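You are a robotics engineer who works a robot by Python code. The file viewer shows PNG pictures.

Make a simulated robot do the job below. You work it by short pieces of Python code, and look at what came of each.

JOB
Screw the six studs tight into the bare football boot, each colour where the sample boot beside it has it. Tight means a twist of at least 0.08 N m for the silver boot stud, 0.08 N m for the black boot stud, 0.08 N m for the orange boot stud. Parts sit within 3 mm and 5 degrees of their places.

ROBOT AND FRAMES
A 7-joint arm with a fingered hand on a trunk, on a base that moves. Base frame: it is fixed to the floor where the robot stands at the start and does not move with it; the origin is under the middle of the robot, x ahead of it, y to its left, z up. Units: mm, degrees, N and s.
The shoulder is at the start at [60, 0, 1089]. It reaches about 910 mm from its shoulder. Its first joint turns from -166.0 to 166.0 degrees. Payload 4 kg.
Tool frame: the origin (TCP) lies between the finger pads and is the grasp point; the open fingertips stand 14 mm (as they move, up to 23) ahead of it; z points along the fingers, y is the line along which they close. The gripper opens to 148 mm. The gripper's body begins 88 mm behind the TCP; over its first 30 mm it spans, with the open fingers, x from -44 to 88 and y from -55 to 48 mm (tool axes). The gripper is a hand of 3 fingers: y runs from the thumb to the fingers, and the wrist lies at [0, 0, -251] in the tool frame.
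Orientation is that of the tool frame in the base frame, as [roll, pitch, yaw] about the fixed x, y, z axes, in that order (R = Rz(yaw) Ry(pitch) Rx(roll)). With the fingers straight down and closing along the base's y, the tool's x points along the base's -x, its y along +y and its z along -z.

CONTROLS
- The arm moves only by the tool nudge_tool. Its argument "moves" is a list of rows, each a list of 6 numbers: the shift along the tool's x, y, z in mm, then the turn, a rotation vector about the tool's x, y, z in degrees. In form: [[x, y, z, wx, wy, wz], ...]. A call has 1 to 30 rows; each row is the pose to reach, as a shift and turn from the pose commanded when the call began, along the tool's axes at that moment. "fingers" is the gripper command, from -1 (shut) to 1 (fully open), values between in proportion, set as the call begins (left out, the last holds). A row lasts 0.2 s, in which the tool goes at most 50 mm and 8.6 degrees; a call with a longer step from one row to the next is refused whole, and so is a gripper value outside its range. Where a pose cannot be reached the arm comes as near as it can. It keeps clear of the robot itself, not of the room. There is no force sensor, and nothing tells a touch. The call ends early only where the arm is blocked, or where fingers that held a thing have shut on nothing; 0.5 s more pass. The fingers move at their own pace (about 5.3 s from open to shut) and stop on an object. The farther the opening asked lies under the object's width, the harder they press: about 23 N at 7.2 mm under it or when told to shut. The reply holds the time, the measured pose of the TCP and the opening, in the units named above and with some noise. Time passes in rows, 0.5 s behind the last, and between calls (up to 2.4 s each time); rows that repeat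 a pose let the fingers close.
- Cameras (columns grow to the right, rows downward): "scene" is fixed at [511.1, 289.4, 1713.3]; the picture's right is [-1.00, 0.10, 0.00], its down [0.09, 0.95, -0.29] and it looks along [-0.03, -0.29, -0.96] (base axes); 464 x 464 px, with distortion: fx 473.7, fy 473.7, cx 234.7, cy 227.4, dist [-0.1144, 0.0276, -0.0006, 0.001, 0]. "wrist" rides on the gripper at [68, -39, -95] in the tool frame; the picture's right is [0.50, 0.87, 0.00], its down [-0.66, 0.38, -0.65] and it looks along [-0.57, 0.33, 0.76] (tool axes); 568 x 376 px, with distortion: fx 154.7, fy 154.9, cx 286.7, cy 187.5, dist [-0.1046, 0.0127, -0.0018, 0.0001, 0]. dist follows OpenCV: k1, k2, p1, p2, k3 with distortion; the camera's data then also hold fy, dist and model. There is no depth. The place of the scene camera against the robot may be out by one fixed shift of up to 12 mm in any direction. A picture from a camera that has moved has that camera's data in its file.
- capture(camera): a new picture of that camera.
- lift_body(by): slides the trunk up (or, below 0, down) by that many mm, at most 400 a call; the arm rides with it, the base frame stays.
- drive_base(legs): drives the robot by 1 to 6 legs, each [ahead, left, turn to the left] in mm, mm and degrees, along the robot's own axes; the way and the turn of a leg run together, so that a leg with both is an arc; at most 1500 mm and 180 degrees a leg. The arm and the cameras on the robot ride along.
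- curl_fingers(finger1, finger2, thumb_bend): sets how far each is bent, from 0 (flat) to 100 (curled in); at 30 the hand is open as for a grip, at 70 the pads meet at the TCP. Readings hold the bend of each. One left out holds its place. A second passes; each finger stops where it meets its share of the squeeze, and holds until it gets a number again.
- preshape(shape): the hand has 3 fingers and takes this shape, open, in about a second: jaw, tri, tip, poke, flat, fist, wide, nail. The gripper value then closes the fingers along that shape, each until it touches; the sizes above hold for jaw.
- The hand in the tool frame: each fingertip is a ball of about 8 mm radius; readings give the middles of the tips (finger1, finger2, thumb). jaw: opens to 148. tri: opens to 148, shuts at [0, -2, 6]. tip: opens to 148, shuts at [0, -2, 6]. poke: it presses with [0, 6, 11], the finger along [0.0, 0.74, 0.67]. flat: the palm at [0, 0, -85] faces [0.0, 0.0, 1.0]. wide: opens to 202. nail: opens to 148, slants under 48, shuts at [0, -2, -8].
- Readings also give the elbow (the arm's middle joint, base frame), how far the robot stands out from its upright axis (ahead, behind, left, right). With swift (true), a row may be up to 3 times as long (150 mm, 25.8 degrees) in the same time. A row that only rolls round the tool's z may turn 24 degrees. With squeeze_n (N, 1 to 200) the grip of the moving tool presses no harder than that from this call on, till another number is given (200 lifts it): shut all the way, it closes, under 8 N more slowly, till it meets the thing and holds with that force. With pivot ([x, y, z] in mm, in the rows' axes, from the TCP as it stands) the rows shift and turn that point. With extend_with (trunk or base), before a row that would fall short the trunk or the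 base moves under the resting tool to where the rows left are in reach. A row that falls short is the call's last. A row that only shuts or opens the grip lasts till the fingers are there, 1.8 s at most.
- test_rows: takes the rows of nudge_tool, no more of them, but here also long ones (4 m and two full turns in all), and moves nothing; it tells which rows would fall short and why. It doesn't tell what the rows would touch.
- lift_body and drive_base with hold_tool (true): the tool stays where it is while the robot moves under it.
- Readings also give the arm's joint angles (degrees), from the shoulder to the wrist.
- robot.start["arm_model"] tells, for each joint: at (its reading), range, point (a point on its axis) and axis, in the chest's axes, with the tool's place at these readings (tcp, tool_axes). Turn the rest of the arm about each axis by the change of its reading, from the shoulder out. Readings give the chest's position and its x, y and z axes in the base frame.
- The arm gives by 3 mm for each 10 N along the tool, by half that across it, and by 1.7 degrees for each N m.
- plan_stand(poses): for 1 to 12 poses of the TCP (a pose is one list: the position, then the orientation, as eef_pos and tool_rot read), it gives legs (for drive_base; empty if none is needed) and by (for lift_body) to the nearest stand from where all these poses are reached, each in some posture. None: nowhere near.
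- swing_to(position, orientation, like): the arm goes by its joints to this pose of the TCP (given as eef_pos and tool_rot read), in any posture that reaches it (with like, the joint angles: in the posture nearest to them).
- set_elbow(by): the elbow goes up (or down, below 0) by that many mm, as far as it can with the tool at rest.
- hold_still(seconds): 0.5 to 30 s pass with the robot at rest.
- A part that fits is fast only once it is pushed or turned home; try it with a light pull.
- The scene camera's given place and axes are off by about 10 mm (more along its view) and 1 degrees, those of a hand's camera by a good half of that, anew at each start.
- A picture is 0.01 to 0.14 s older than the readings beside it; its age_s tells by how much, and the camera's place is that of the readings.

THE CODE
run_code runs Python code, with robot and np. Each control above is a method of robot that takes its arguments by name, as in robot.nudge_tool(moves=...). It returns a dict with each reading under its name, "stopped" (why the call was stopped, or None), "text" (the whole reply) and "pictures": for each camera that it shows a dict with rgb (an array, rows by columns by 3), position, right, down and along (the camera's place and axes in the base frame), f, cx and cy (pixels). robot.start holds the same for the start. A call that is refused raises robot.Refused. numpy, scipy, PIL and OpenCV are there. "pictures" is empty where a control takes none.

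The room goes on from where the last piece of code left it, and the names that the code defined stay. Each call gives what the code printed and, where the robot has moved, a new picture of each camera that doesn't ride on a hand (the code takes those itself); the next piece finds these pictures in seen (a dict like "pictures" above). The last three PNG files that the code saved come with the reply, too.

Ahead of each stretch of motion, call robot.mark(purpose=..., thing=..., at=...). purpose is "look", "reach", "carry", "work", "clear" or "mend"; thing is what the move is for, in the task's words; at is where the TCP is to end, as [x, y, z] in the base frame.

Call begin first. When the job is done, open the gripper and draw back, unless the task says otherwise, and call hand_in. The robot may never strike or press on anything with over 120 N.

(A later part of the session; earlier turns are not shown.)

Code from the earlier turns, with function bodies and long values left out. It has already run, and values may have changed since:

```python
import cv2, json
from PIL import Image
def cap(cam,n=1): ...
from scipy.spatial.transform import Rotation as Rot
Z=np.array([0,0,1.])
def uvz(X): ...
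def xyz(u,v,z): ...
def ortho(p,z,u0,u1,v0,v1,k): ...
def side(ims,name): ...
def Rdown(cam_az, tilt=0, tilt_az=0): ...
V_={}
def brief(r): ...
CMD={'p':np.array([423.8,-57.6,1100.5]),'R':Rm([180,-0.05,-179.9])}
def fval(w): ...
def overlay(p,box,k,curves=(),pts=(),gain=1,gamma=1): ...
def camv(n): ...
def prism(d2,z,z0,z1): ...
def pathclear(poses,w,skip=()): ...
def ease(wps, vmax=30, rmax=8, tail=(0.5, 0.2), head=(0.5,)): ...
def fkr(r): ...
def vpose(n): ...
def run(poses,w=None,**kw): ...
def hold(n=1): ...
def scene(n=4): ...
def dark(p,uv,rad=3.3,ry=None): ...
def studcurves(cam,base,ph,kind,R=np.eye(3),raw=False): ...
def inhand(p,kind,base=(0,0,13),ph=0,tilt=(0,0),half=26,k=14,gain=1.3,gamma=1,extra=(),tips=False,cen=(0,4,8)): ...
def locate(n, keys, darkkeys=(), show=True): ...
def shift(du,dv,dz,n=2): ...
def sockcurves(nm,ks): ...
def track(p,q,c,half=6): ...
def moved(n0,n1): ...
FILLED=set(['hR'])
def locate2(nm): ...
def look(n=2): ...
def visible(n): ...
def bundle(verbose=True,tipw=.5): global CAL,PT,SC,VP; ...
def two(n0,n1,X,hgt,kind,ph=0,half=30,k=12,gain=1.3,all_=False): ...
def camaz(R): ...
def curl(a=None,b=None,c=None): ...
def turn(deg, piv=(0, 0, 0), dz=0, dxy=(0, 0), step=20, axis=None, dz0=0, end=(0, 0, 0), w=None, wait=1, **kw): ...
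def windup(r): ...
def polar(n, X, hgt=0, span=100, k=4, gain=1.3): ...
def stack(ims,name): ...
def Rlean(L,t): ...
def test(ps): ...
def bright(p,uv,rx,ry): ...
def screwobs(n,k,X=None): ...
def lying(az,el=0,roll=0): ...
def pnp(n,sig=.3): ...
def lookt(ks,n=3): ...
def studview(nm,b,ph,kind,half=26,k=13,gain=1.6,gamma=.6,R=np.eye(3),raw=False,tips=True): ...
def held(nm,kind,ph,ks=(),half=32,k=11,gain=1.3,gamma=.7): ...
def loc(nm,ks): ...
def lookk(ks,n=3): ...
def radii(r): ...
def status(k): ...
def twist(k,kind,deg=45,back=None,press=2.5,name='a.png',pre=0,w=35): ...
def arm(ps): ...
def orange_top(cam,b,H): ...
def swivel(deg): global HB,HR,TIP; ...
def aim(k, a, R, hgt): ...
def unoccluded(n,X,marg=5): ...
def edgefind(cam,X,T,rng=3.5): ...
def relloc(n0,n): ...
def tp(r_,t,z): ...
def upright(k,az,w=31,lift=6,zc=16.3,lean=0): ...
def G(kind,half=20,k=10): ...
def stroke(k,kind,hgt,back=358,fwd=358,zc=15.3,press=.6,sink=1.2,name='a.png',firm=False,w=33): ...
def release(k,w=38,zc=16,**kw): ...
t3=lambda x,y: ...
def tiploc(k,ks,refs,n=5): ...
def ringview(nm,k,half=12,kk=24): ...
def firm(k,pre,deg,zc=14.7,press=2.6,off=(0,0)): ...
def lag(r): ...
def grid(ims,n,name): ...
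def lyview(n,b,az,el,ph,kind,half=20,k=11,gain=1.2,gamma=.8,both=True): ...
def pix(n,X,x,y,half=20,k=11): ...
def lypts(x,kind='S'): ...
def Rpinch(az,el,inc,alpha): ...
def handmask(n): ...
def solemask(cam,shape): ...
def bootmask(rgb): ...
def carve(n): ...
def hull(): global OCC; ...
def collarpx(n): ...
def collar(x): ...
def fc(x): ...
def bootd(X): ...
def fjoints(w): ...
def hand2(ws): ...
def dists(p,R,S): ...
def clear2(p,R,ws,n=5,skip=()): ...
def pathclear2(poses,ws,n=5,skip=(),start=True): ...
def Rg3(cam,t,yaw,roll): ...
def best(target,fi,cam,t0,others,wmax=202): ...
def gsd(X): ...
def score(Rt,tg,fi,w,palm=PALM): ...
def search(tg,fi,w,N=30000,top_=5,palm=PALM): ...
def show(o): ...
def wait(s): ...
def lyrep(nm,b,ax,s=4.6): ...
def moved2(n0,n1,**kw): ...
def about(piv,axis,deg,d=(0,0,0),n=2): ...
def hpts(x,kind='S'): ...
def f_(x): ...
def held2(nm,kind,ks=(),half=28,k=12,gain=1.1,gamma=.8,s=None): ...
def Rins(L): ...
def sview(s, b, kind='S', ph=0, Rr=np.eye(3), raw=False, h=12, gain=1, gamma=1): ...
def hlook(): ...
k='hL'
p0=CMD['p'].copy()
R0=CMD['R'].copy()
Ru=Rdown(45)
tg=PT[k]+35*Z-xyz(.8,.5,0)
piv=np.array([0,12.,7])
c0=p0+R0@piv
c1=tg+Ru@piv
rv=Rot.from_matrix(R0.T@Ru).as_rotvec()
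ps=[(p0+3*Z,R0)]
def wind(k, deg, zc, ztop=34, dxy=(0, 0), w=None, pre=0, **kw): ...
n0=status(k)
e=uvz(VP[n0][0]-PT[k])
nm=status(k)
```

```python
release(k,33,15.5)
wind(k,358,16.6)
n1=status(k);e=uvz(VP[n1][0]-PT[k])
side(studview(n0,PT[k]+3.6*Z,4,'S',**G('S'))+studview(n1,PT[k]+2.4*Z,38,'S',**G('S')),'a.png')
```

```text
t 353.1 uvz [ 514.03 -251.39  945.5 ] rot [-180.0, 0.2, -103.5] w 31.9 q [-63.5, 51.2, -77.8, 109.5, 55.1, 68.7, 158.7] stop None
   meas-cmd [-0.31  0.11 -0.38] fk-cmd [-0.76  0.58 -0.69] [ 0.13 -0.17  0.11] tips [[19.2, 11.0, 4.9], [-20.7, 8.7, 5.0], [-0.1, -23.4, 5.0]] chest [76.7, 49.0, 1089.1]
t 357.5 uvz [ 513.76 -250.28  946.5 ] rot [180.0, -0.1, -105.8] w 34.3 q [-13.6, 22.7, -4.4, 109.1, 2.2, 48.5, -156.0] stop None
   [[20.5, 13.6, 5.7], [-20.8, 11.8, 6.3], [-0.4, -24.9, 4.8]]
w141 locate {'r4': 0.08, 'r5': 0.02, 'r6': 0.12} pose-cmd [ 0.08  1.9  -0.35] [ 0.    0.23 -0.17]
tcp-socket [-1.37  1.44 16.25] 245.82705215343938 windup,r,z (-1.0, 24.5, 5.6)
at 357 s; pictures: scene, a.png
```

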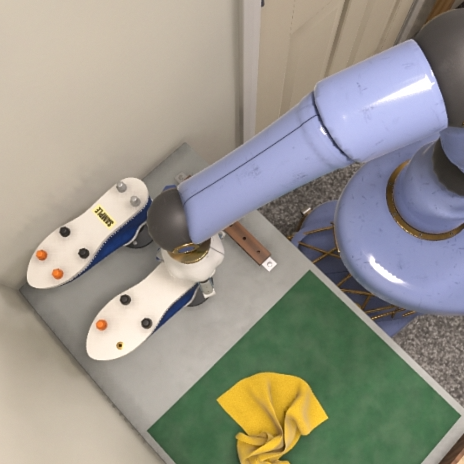

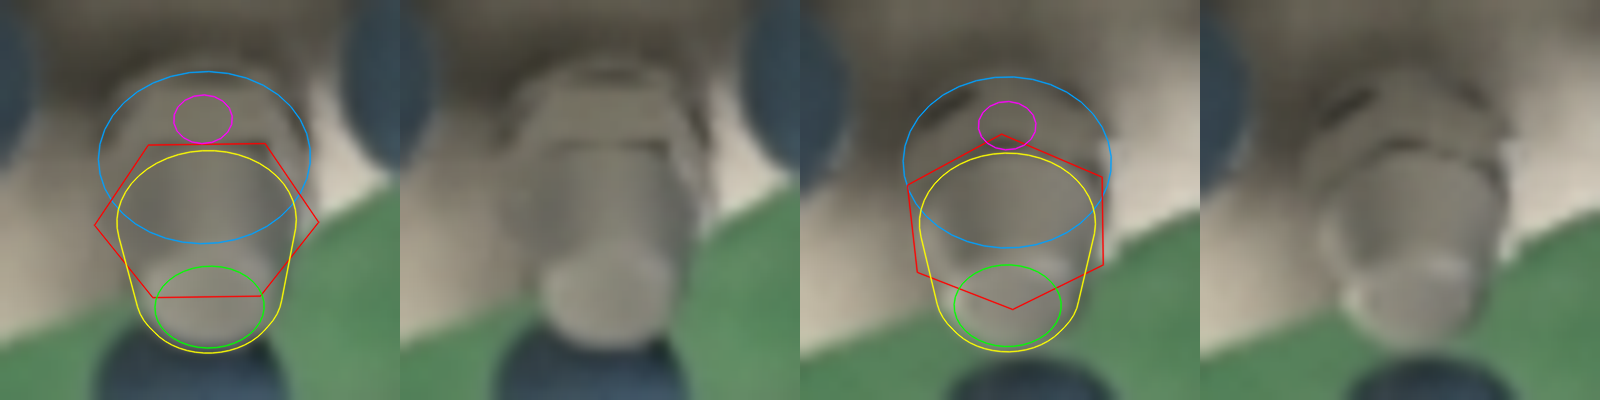

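```python
turn(21,dz0=-1.3,dxy=-.6*e[:2])
r=turn(350,w=8,wait=3,dz0=-.8,dz=-1.2,step=21)
n2=status(k)
release(k,34,15.5)
wind(k,366,15.4)
n3=status(k);e=uvz(VP[n3][0]-PT[k])
side(studview(n2,PT[k]+1.2*Z,52,'S',**G('S'))+studview(n3,PT[k]+1.2*Z,52,'S',**G('S')),'b.png')
```

```text
t 358.4 uvz [ 515.81 -250.75  946.8 ] rot [179.8, -0.1, -126.8] w 34.3 q [-16.5, 23.1, -8.0, 108.8, 4.3, 48.5, -137.0] stop None
   fk-cmd [1.44 2.56 0.16] [0.13 0.08 0.04] tips [[20.5, 13.6, 5.7], [-20.8, 11.8, 6.3], [-0.1, -24.0, 4.9]] [61.0, 62.0, 60.0]
t 363.6 uvz [ 513.42 -249.75  946.3 ] rot [-179.9, 0.1, -116.8] w 16.9 q [-64.5, 55.5, -81.7, 109.2, 58.7, 72.5, 169.8] stop None
   fk-cmd [-2.56 -0.03  3.23] [-0.14 -0.06 -0.26] tips [[10.9, 5.2, 4.0], [-12.2, 9.3, 6.4], [0.4, -14.4, 4.5]] [69.0, 67.0, 65.0]
w142 locate {'r4': 0.09, 'r5': 0.01, 'r6': 0.08} pose-cmd [-1.57  1.07  2.96] [ 0.01 -0.19  0.81]
tcp-socket [-2.2  -0.25 16.26] 235.81110477784807 windup,r,z (3.5, 14.0, 5.0)
t 364.6 uvz [ 516.54 -252.73  944.9 ] rot [-179.8, 0.0, -116.6] w 32.0 q [-64.2, 55.5, -81.5, 108.9, 58.7, 72.5, 169.6] stop None
   meas-cmd [ 1.37 -0.37 -0.98] fk-cmd [ 0.54 -1.98  0.72] [-0.1  -0.06 -0.01] tips [[19.1, 10.1, 5.0], [-18.6, 11.7, 6.4], [-0.4, -23.0, 5.4]] chest [77.9, 48.0, 1089.4]
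t 369.1 uvz [ 515.67 -250.77  945.5 ] rot [179.9, 0.0, -110.5] w 33.5 q [-15.8, 23.2, -7.3, 108.7, 3.9, 48.5, -152.9] stop None
   [[21.3, 11.8, 5.3], [-21.9, 13.2, 6.8], [-0.4, -24.8, 6.2]]
w143 locate {'r4': 0.04, 'r5': 0.06, 'r6': 0.07} pose-cmd [0.66 0.9  0.44] [0.19 0.15 0.03]
tcp-socket [ 0.03 -0.42 15.84] 241.03112655661346 windup,r,z (1.0, 24.9, 6.1)
at 369 s; pictures: scene, b.png
```

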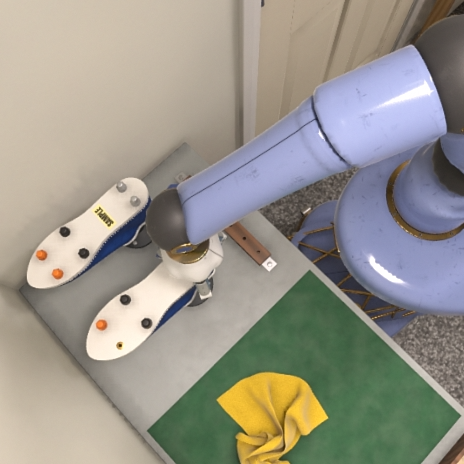

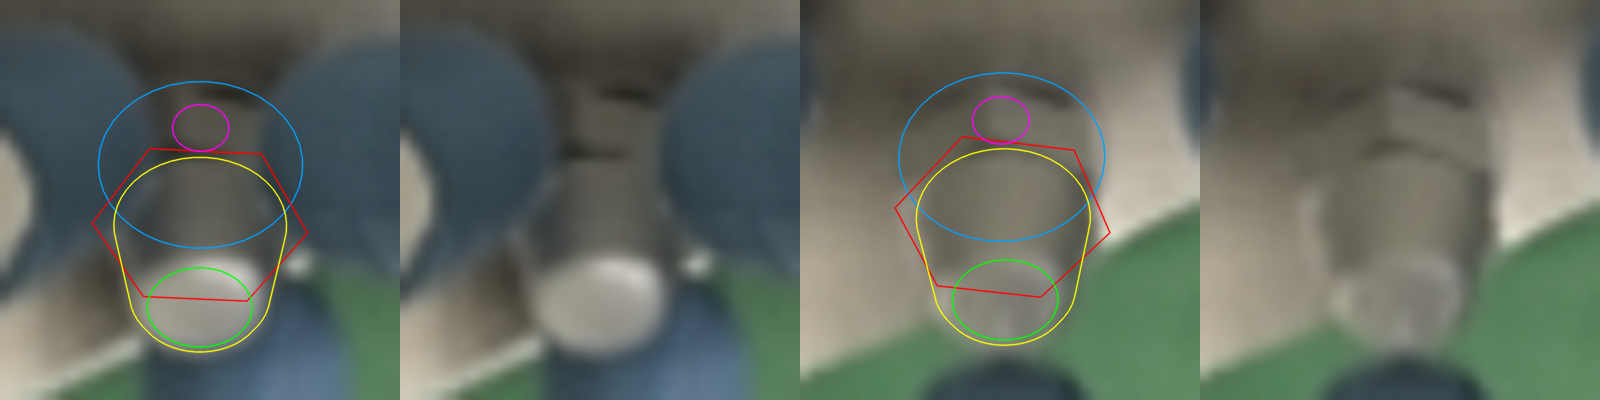

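```python
turn(21,dz0=14.7-e[2],dxy=-.6*e[:2],squeeze_n=200)
r=turn(180,w=0,wait=4,dz0=-1.8,dz=-.5,step=18)
n4=status(k)
side(studview(n3,PT[k]+1.2*Z,38,'S',**G('S'))+studview(n4,PT[k]+1.2*Z,38,'S',**G('S')),'c.png')
```

```text
t 370.1 uvz [ 517.38 -248.93  945.9 ] rot [179.9, 0.0, -131.5] w 34.3 q [-19.0, 23.4, -11.0, 108.9, 5.9, 48.3, -133.4] stop None
   fk-cmd [1.72 0.94 0.91] [0.07 0.04 0.11] tips [[21.3, 11.8, 5.3], [-21.9, 13.2, 6.8], [0.3, -23.7, 5.4]] [62.0, 61.0, 61.0]
t 374.8 uvz [ 520.01 -250.12  946.  ] rot [179.9, -0.3, 48.4] w 16.9 q [-50.7, 33.0, -52.6, 108.5, 32.5, 54.3, 24.5] stop None
   fk-cmd [5.21 1.1  4.35] [-0.05 -0.41  0.09] tips [[7.6, 0.8, 2.7], [-12.2, 9.3, 2.2], [0.2, -13.1, 5.4]] [71.0, 68.0, 66.0]
w144 locate {'r6': 0.02} pose-cmd [5.14 1.69 4.02] [-0.02 -0.32  0.08]
tcp-socket [ 4.49  0.62 15.99] 40.077931568984766 windup,r,z (8.2, 12.1, 3.4)
at 375 s; pictures: scene, c.png
```

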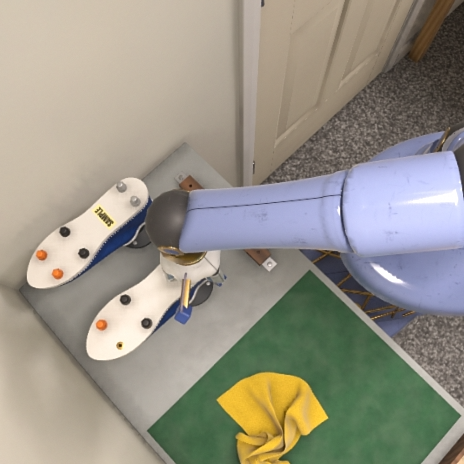

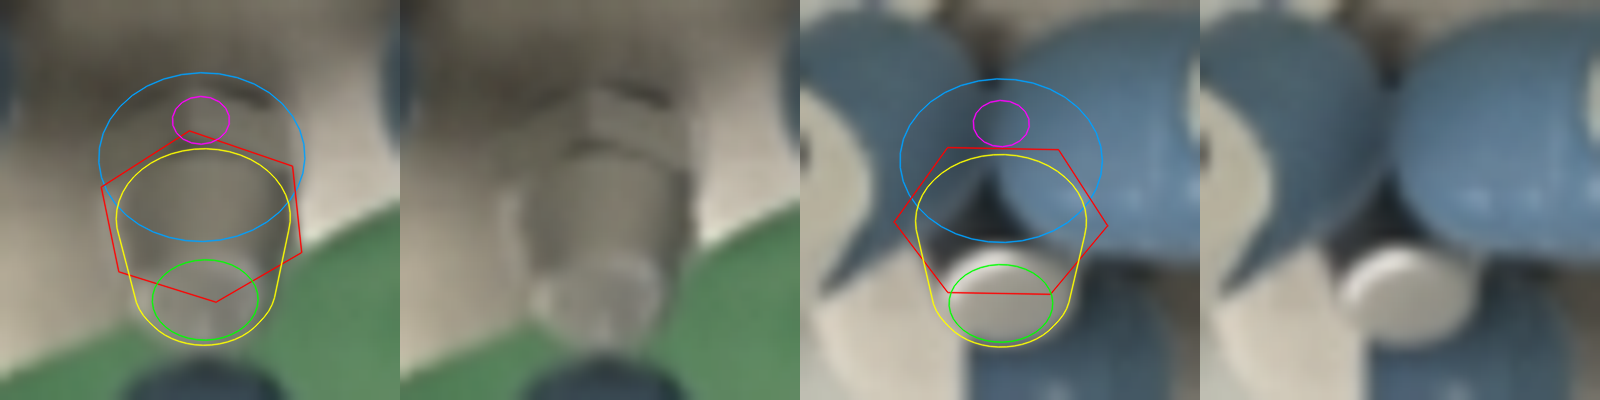

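```python
release(k,36,15.5)
n5=status(k);V_[n5]['rgb']=cap('wrist',8)['rgb']
g=dict(half=20,k=12,gain=1.2,gamma=1.2,tips=False)
grid(studview(n5,PT[k],38,'S',**g)+studview(n5,PT['hR'],38,'S',**g)+studview('w138',PT[k]+3.6*Z,4,'S',**g)+studview('w138',PT['hR'],38,'S',**g),4,'a.png')
```

```text
t 375.9 uvz [ 515.82 -252.03  944.7 ] rot [-179.8, -0.1, 48.3] w 39.5 q [-50.5, 32.8, -52.7, 108.9, 32.3, 54.5, 24.4] stop None
   meas-cmd [ 0.66  0.07 -1.18] fk-cmd [1.03 0.86 1.01] [ 0.25 -0.1  -0.17] tips [[21.3, 12.1, 5.1], [-22.3, 13.8, 5.0], [-1.0, -26.4, 4.8]] chest [77.1, 50.1, 1089.8]
w145 no fixed holes seen
tcp-socket [ 0.26 -0.2  15.44] 39.89281301783174 windup,r,z (1.5, 25.7, 5.0)
at 376 s; pictures: scene, a.png
```

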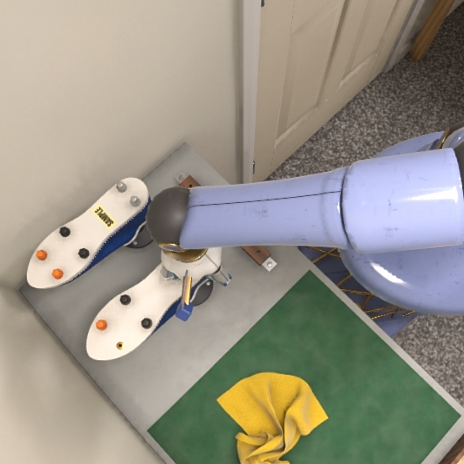

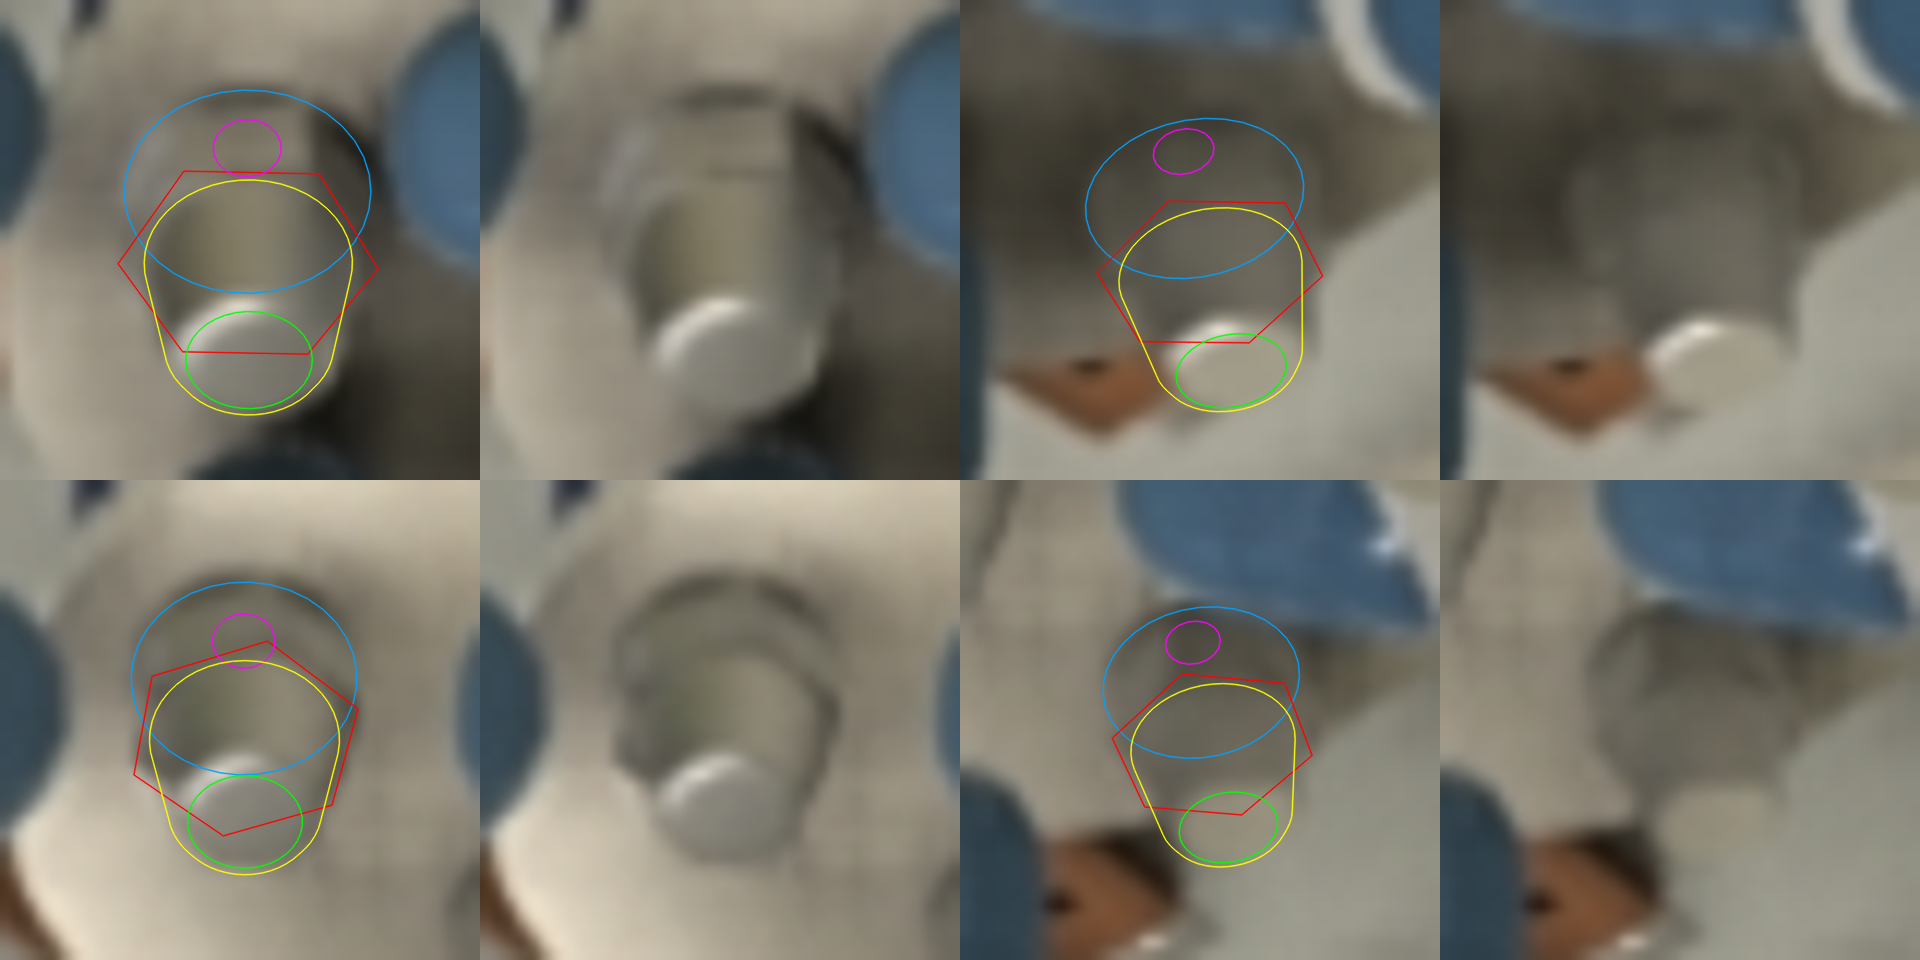

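```python
run(shift(-.2,.1,-1.0,1))
r=turn(60,w=0,wait=4,dz0=-2.8,step=12);print('WINDUP',windup(r),lag(r))
n6=status(k)
side(studview(n5,PT[k],40,'S',**G('S'))+studview(n6,PT[k],40,'S',**G('S')),'b.png')
```

```text
t 376.3 uvz [ 516.1 -252.   944.6] rot [-179.8, 0.0, 48.3] w 35.6 q [-50.5, 32.9, -52.6, 108.9, 32.3, 54.4, 24.3] stop None
   meas-cmd [ 1.14  0.01 -0.28] fk-cmd [1.58 1.28 1.37] [ 0.2  -0.05  0.03] tips [[22.3, 13.1, 5.9], [-21.8, 13.8, 5.6], [0.0, -25.8, 5.2]] chest [77.0, 50.2, 1089.9]
t 379.8 uvz [ 510.16 -245.65  945.1 ] rot [-180.0, 0.7, -10.7] w 14.0 q [-58.8, 41.0, -65.9, 109.4, 43.6, 60.7, 74.5] stop None
   fk-cmd [-4.14  7.98  2.6 ] [0.63 0.51 1.05] tips [[20.8, 1.6, 5.3], [-1.8, 6.1, 1.5], [-0.4, -14.8, 5.6]] [64.0, 73.0, 67.0]
WINDUP (19.8, 13.6, 4.1) [1.05, 0.95]
w146 locate {'r1': 0.03, 'r2': 0.04} pose-cmd [-3.93  7.48  2.53] [0.58 0.38 1.12]
tcp-socket [-4.78  6.51 14.23] 341.12498289280927 windup,r,z (19.8, 13.6, 4.1)
at 380 s; pictures: scene, b.png
```

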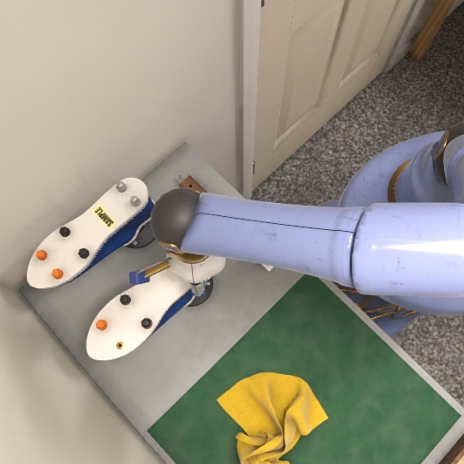

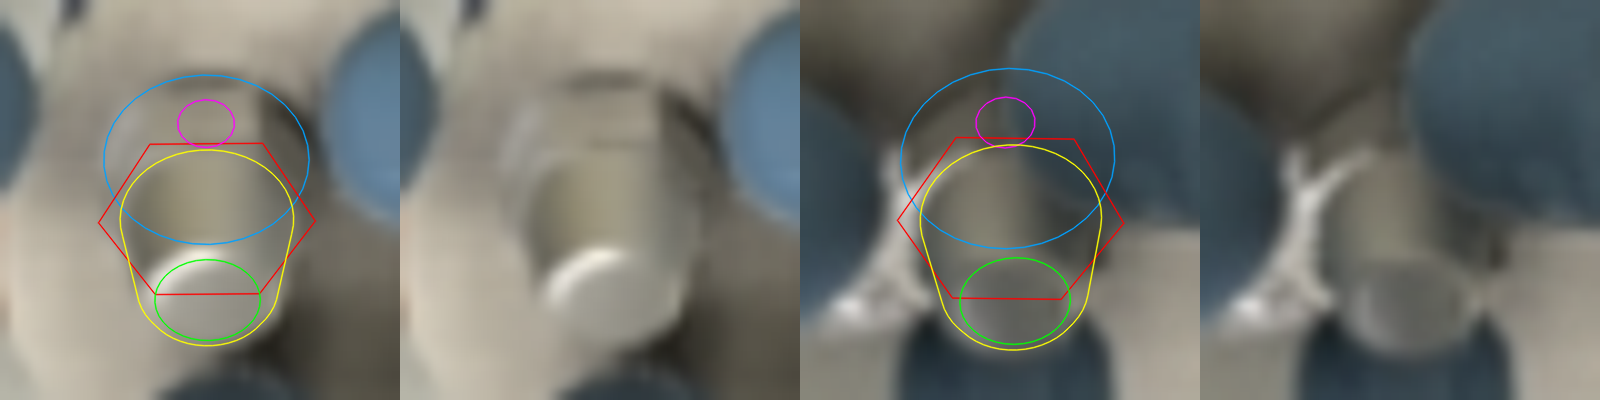

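```python
robot.mark(purpose='mend',thing='silver boot stud',at=list(PT[k]+15.5*Z))
overlay(V_[n6],(200,100,440,280),5,gain=1.2,gamma=.8).save('c.png')
p0,R0=CMD['p'].copy(),CMD['R'].copy();Rz=lambda d:R0@Rot.from_rotvec([0,0,d],degrees=True).as_matrix()
r=run([(p0+xyz(-2,4,4),R0)]*2+[(p0+xyz(-2,4,14),R0),(p0+xyz(0,0,22.3),R0)],w=34)
n7=status(k);V_[n7]['rgb']=cap('wrist',8)['rgb']
grid(studview(n7,PT[k],40,'S',**g)+studview(n7,PT['hR'],38,'S',**g)+studview('w52',PT['hR'],38,'S',**g)+studview('w143',PT['hR'],38,'S',**{**g,'half':30,'k':8}),4,'a.png')
```

```text
t 381.0 uvz [ 514.93 -252.99  965.2 ] rot [179.9, 0.1, -11.7] w 33.7 q [-59.8, 39.5, -68.0, 108.0, 41.7, 62.3, 76.7] stop None
   meas-cmd [-0.02 -0.98  0.82] fk-cmd [-1.4  -0.11  0.33] [-0.01  0.07 -0.04] tips [[22.1, 13.2, 6.2], [-21.6, 13.8, 5.6], [0.4, -25.2, 5.8]] chest [76.2, 48.1, 1090.5]
w147 locate {'r1': 0.04, 'r2': 0.1, 'r3': 4.79} pose-cmd [-0.62  0.03  0.04] [ 0.23 -0.04 -0.13]
tcp-socket [-1.46 -0.94 34.04] 339.8756095491796 windup,r,z (0.3, 25.5, 5.9)
at 381 s; pictures: scene, c.png, a.png
```

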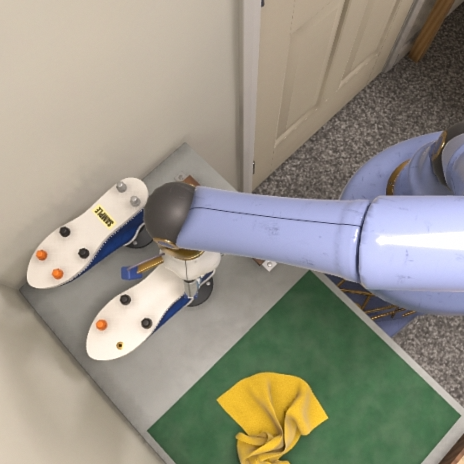

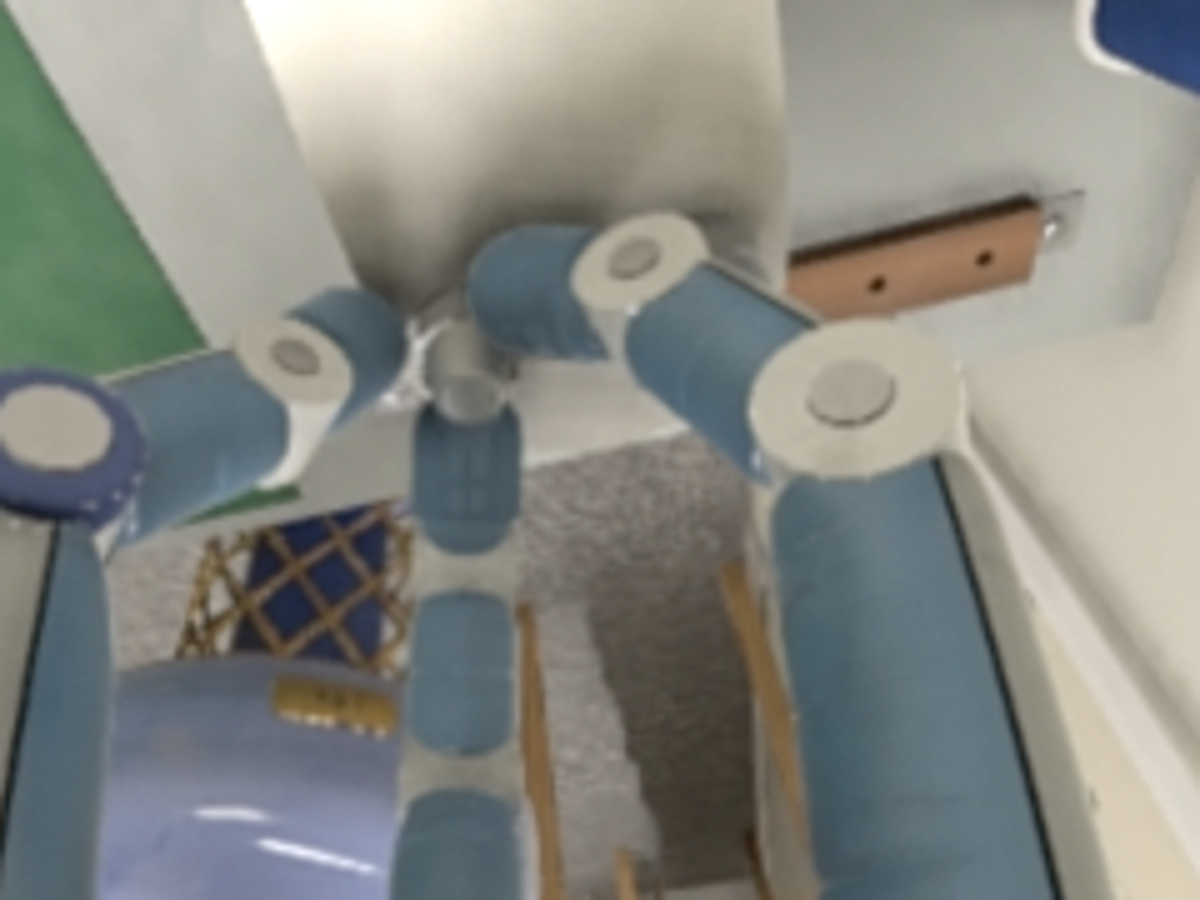

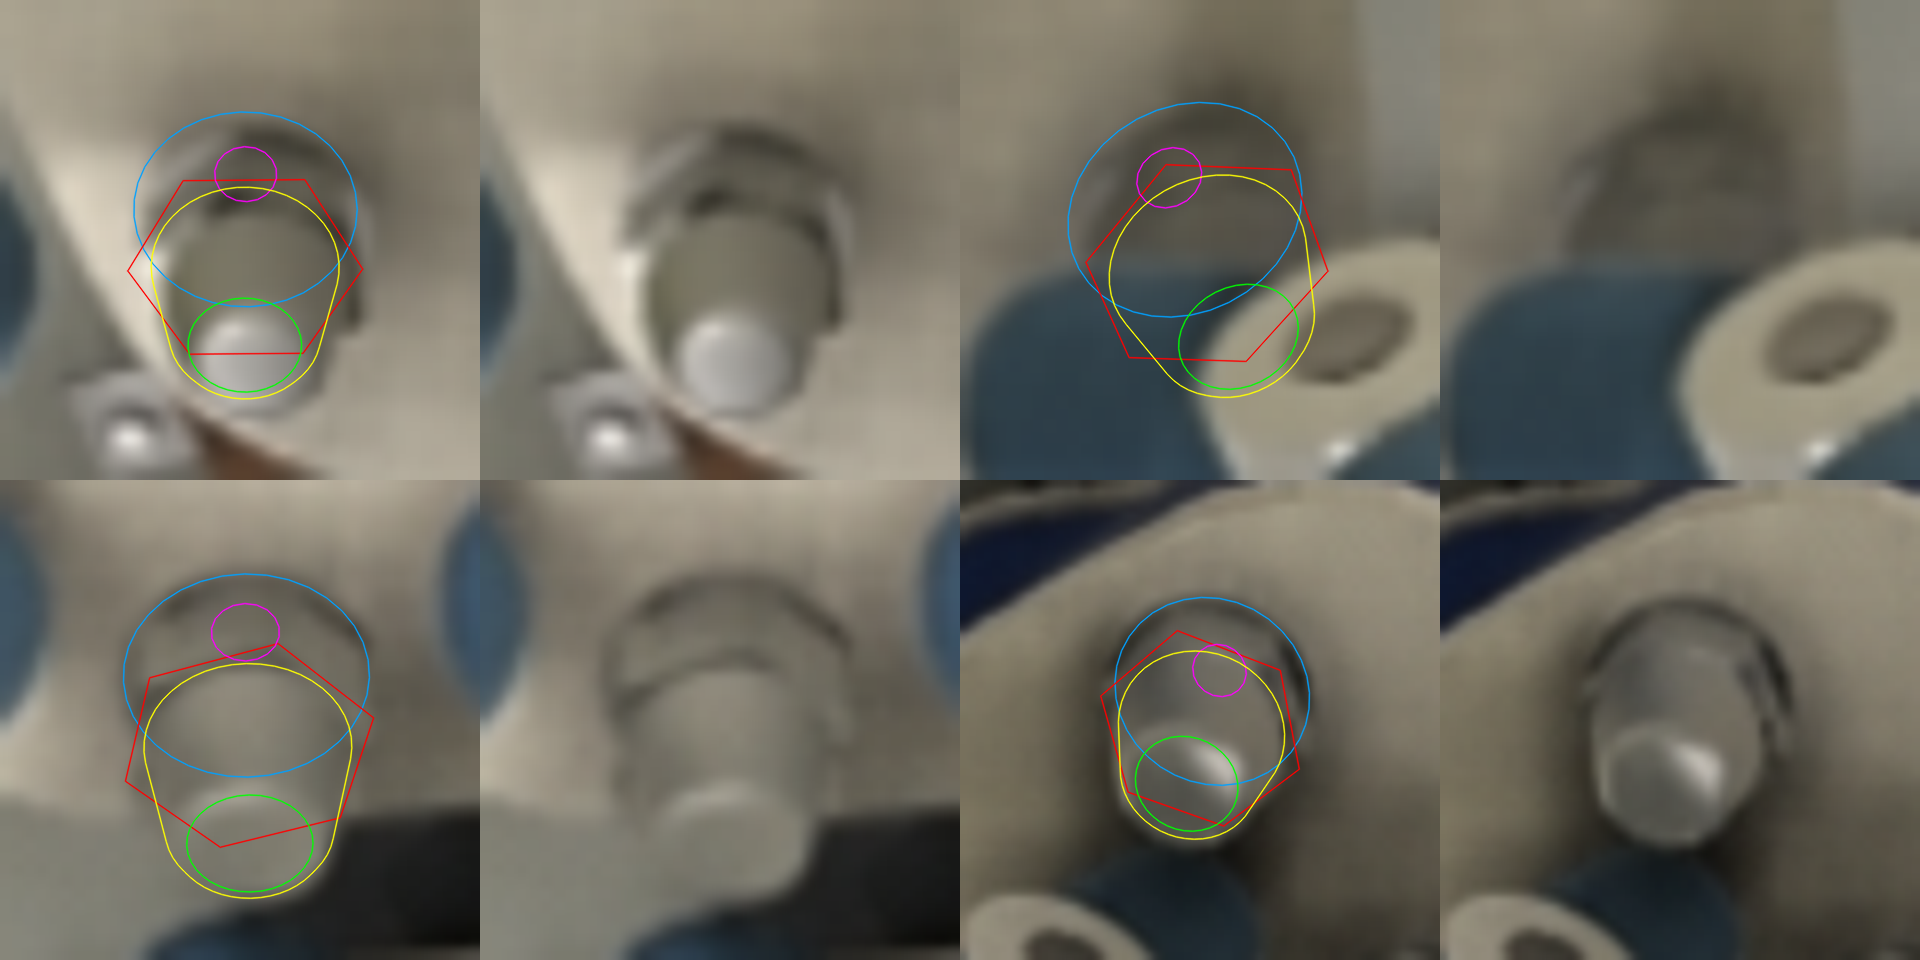

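```python
robot.mark(purpose='work',thing='silver boot stud',at=list(PT[k]+14.5*Z))
wind(k,80,14.9,w=30,dxy=(.2,.3))
n8=status(k);V_[n8]['rgb']=cap('wrist',8)['rgb'];a,R=relloc('w138',n8);print(uvz(a-PT[k]))
grid(studview(n8,PT[k],18,'S',**g)+studview(n8,PT['hR'],38,'S',**g),4,'b.png')
```

```text
t 382.8 uvz [ 515.05 -252.2   946.  ] rot [-179.9, -0.1, 68.2] w 29.5 q [-47.9, 31.0, -48.6, 109.2, 29.1, 52.9, 6.9] stop None
   [[20.5, 11.3, 5.5], [-19.9, 10.6, 5.4], [0.1, -22.3, 6.8]]
w148 locate {'r5': 0.02, 'r6': 0.01} pose-cmd [-0.41 -0.06  0.81] [ 0.09 -0.21 -0.05]
tcp-socket [-1.06 -0.73 15.71] 59.953215723832464 windup,r,z (-0.3, 22.8, 5.9)
relloc 37 edge pts, med 0.45 pose-cmd [-0.15 -0.75 -0.49]
[-0.8  -1.42 14.41]
at 383 s; pictures: scene, b.png
```

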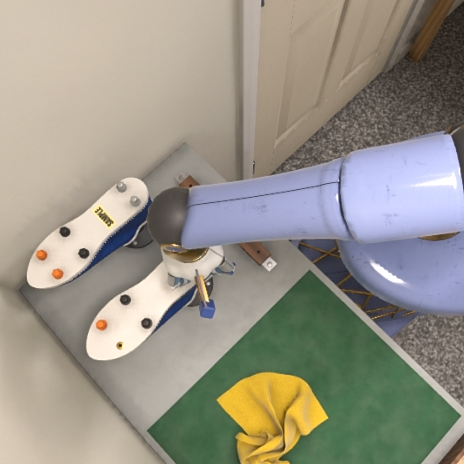

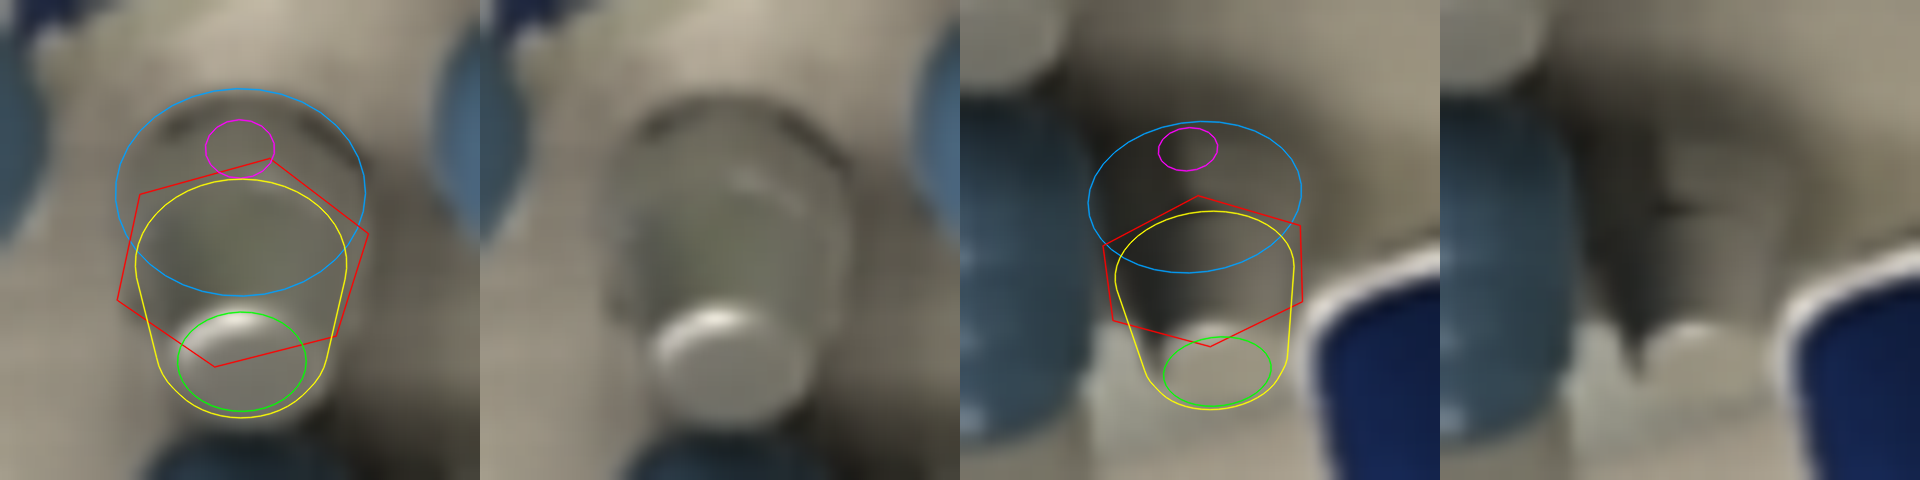

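```python
wind(k,180,20.5,w=28,dxy=(.4,.5),squeeze_n=7)
n9=status(k);e=uvz(VP[n9][0]-PT[k])
r=turn(350,w=4,wait=4,dz0=-.6,dz=-1.2,dxy=-.5*e[:2],step=21)
n10=status(k)
side(studview(n9,PT[k]+1.3*Z,18,'S',**G('S'))+studview(n10,PT[k],28,'S',**G('S')),'c.png')
```

```text
t 385.5 uvz [ 515.05 -249.13  951.1 ] rot [180.0, 0.0, -111.5] w 27.5 q [-19.4, 22.8, -11.5, 108.6, 5.9, 49.2, -153.6] stop None
   [[19.0, 11.3, 5.9], [-18.7, 11.5, 5.1], [-0.3, -22.5, 5.9]]
w149 locate {'r4': 0.04, 'r5': 0.05, 'r6': 0.05} pose-cmd [0.46 1.03 0.02] [-0.02  0.07  0.18]
tcp-socket [ 0.21  0.86 20.52] 240.18554483667302 windup,r,z (0.5, 22.2, 5.6)
t 391.2 uvz [ 517.94 -251.93  951.1 ] rot [-179.7, -0.2, -101.5] w 9.3 q [-64.7, 56.3, -82.8, 108.4, 59.1, 73.9, 154.5] stop None
   fk-cmd [1.71 0.05 1.94] [-0.19 -0.03  0.16] tips [[10.9, 4.2, 5.2], [-11.8, 2.9, 4.9], [-1.0, -10.0, 4.1]] [68.0, 69.0, 68.0]
w150 locate {'r4': 0.05, 'r5': 0.04, 'r6': 0.07, 'tL': 0.04} pose-cmd [ 1.9  -0.79  2.63] [-0.22  0.01  0.14]
tcp-socket [ 1.54 -1.39 21.33] 250.1448075206181 windup,r,z (-0.9, 11.2, 4.7)
at 391 s; pictures: scene, c.png
```

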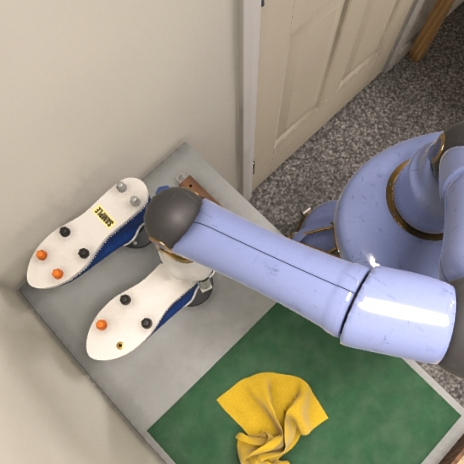

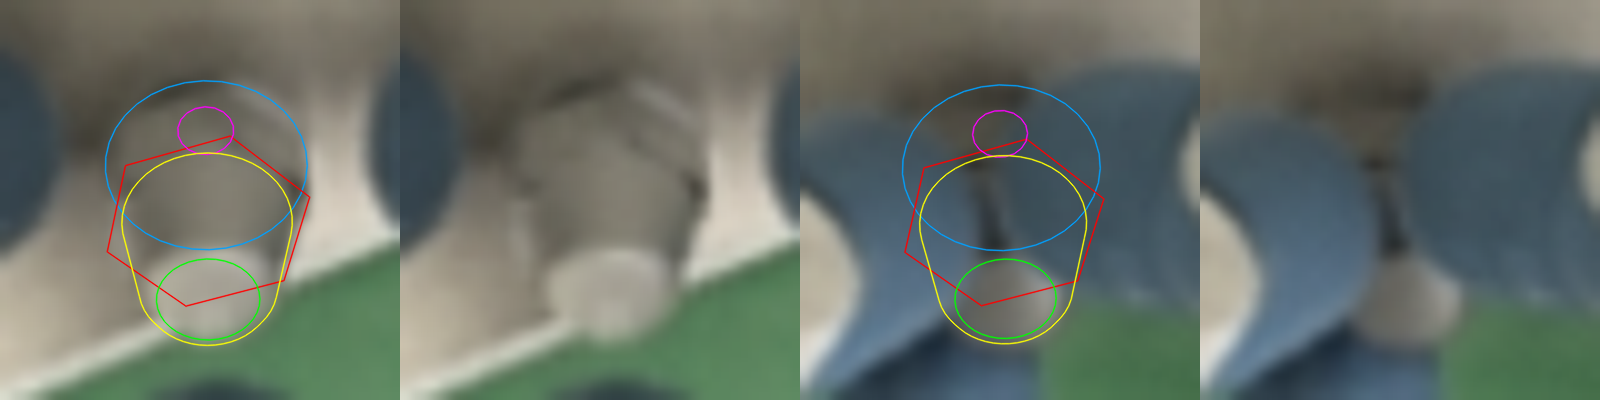

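```python
r=run(shift(0,0,1.5,1)*3,w=30)
assert radii(r).min()>18
wind(k,50,14.9,pre=0,squeeze_n=200)
n11=status(k);V_[n11]['rgb']=cap('wrist',8)['rgb'];e=uvz(VP[n11][0]-PT[k])
side(studview(n11,PT[k],28,'S',**g),'a.png')
assert 13.8<e[2]<16 and np.hypot(*e[:2])<2
r=turn(58,w=0,wait=4,dz0=-2.8,dxy=-.5*e[:2],step=12);print('WINDUP',windup(r),lag(r))
n12=status(k)
side(studview(n11,PT[k],28,'S',**g)+studview(n12,PT[k],28,'S',**g),'a.png')
```

```text
t 392.3 uvz [ 515.94 -250.6   950.4 ] rot [179.9, -0.1, -101.4] w 31.2 q [-64.8, 56.3, -82.8, 108.7, 59.0, 73.9, 154.4] stop None
   meas-cmd [ 0.49  1.04 -0.18] fk-cmd [-0.27  1.14 -0.55] [-0.08  0.18  0.14] tips [[19.2, 9.9, 4.7], [-19.3, 8.6, 5.3], [0.2, -23.5, 5.7]] chest [76.4, 49.2, 1089.1]
t 394.1 uvz [ 515.58 -251.21  944.6 ] rot [-179.9, -0.2, -51.6] w 29.5 q [-62.7, 49.1, -75.3, 109.1, 52.8, 66.5, 108.7] stop None
   [[18.9, 11.0, 5.8], [-19.2, 10.5, 5.8], [-0.8, -23.5, 6.2]]
w151 locate {'r2': 0.03, 'r3': 0.06, 'r4': 0.1, 'r5': 0.34} pose-cmd [0.33 0.48 0.4 ] [-0.17 -0.1   0.04]
tcp-socket [-0.02 -0.12 15.3 ] 300.0366940181807 windup,r,z (0.2, 22.4, 5.9)
t 397.3 uvz [ 516.07 -251.72  948.9 ] rot [179.9, -0.2, -109.2] w 13.6 q [-64.6, 57.7, -83.4, 108.5, 60.3, 74.9, 161.4] stop None
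   fk-cmd [0.52 0.65 5.84] [0.   0.14 0.43] tips [[12.6, -2.9, 3.9], [-4.3, 11.4, 4.1], [-0.3, -10.3, 2.7]] [70.0, 70.0, 66.0]
WINDUP (30.0, 11.4, 3.6) [0.43, 0.45]
w152 locate {'r4': 0.12, 'r5': 0.03, 'r6': 0.08} pose-cmd [1.01 0.41 5.71] [0.   0.1  1.17]
tcp-socket [ 0.66 -0.13 17.81] 243.16988251180356 windup,r,z (30.0, 11.4, 3.6)
at 397 s; pictures: scene, a.png
```

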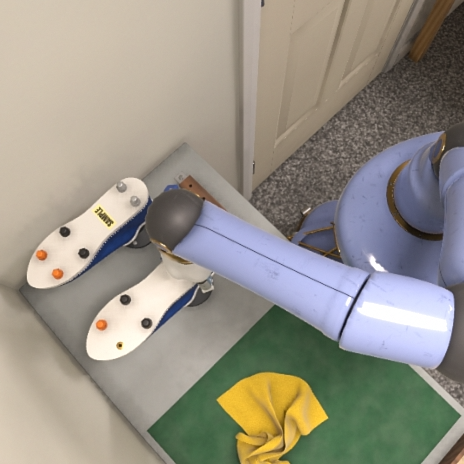

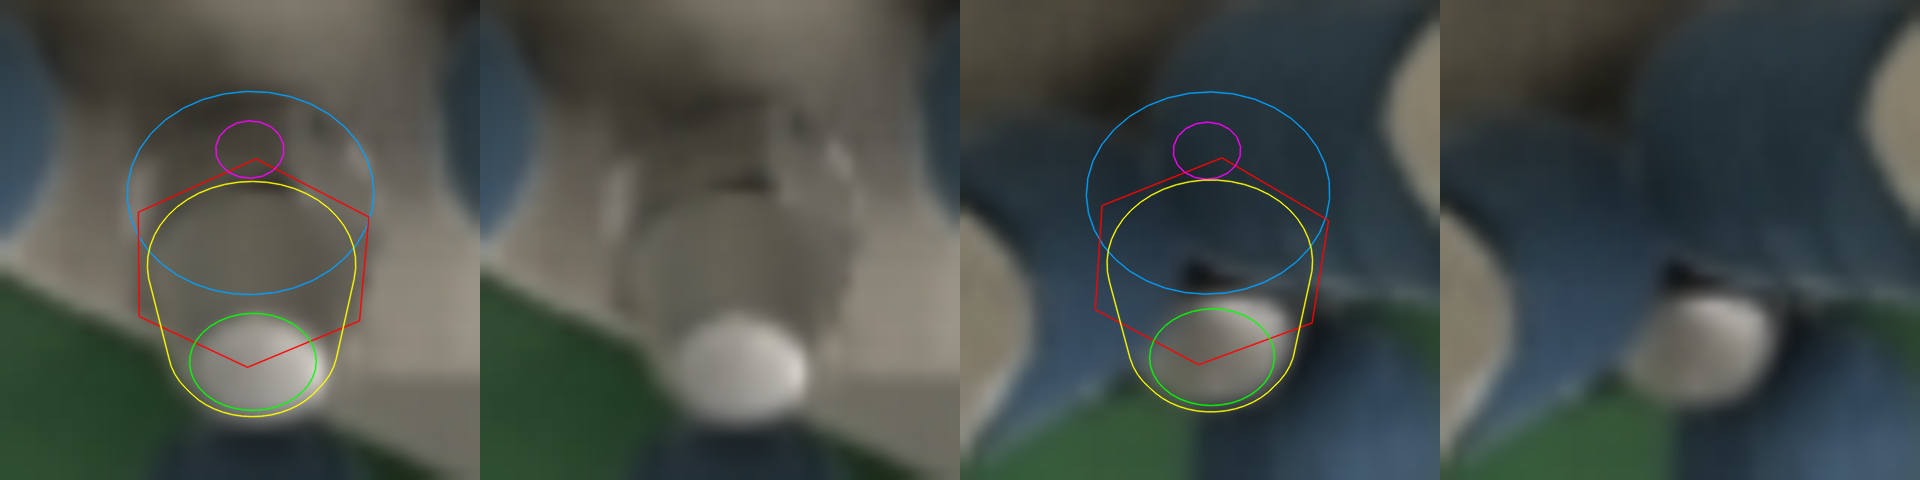

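```python
robot.mark(purpose='clear',thing='silver boot stud',at=list(PT[k]+18*Z))
release(k,32,17.5)
n13=status(k);V_[n13]['rgb']=cap('wrist',8)['rgb']
def tview(n,b,h,ph,kk=16,half=13):
    cam=camv(n);u,v,z=uvz(b);im=ortho(cam,z+h,u-half,u+half,v-half,v+half,kk).astype(float);lo,hi=np.percentile(im,[1,99]);im=np.clip((im-lo)/(hi-lo)*235+10,0,255).astype(np.uint8);c=half*kk
    cv2.circle(im,(c,c),int(5*kk),(0,255,0),1,cv2.LINE_AA);cv2.drawMarker(im,(c,c),(0,255,0))
    for t in range(30,390,60):cv2.line(im,*[(int(c-r_*kk*np.sin(np.radians(ph+t))),int(c-r_*kk*np.cos(np.radians(ph+t)))) for r_ in(9.3,11.5)],(255,0,0),1,cv2.LINE_AA)
    cv2.putText(im,n,(5,20),0,.6,(255,255,0),2);return Image.fromarray(im)
ns=['w139','w143','w149',n13]
grid([tview(n,PT['hR'],1,38) for n in ns]+[tview(n,PT['hR'],18.2,38) for n in ns]+[tview(n,PT['hL'],18.2,18) for n in ns],4,'b.png')
grid([tview(n,PT['hL'],h_,18) for h_ in(1,8.6) for n in ('w148','w149','w151',n13)],4,'c.png')
```

```text
t 398.4 uvz [ 514.03 -250.75  947.7 ] rot [179.8, -0.1, -109.3] w 32.9 q [-64.7, 57.4, -83.4, 109.1, 60.4, 74.6, 161.1] stop None
   meas-cmd [-1.43  0.83 -0.18] fk-cmd [-2.06  0.91 -1.36] [ 0.15 -0.06  0.29] tips [[20.8, 12.8, 6.0], [-21.8, 13.2, 6.9], [0.2, -23.5, 5.7]] chest [75.6, 48.9, 1088.4]
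w153 locate {'r4': 0.03, 'r5': 0.13, 'r6': 0.13} pose-cmd [-1.41  0.3  -1.19] [ 0.05 -0.03  0.31]
tcp-socket [-1.75 -0.24 16.31] 242.31270375183362 windup,r,z (-0.3, 24.5, 6.2)
at 398 s; pictures: scene, b.png, c.png
```

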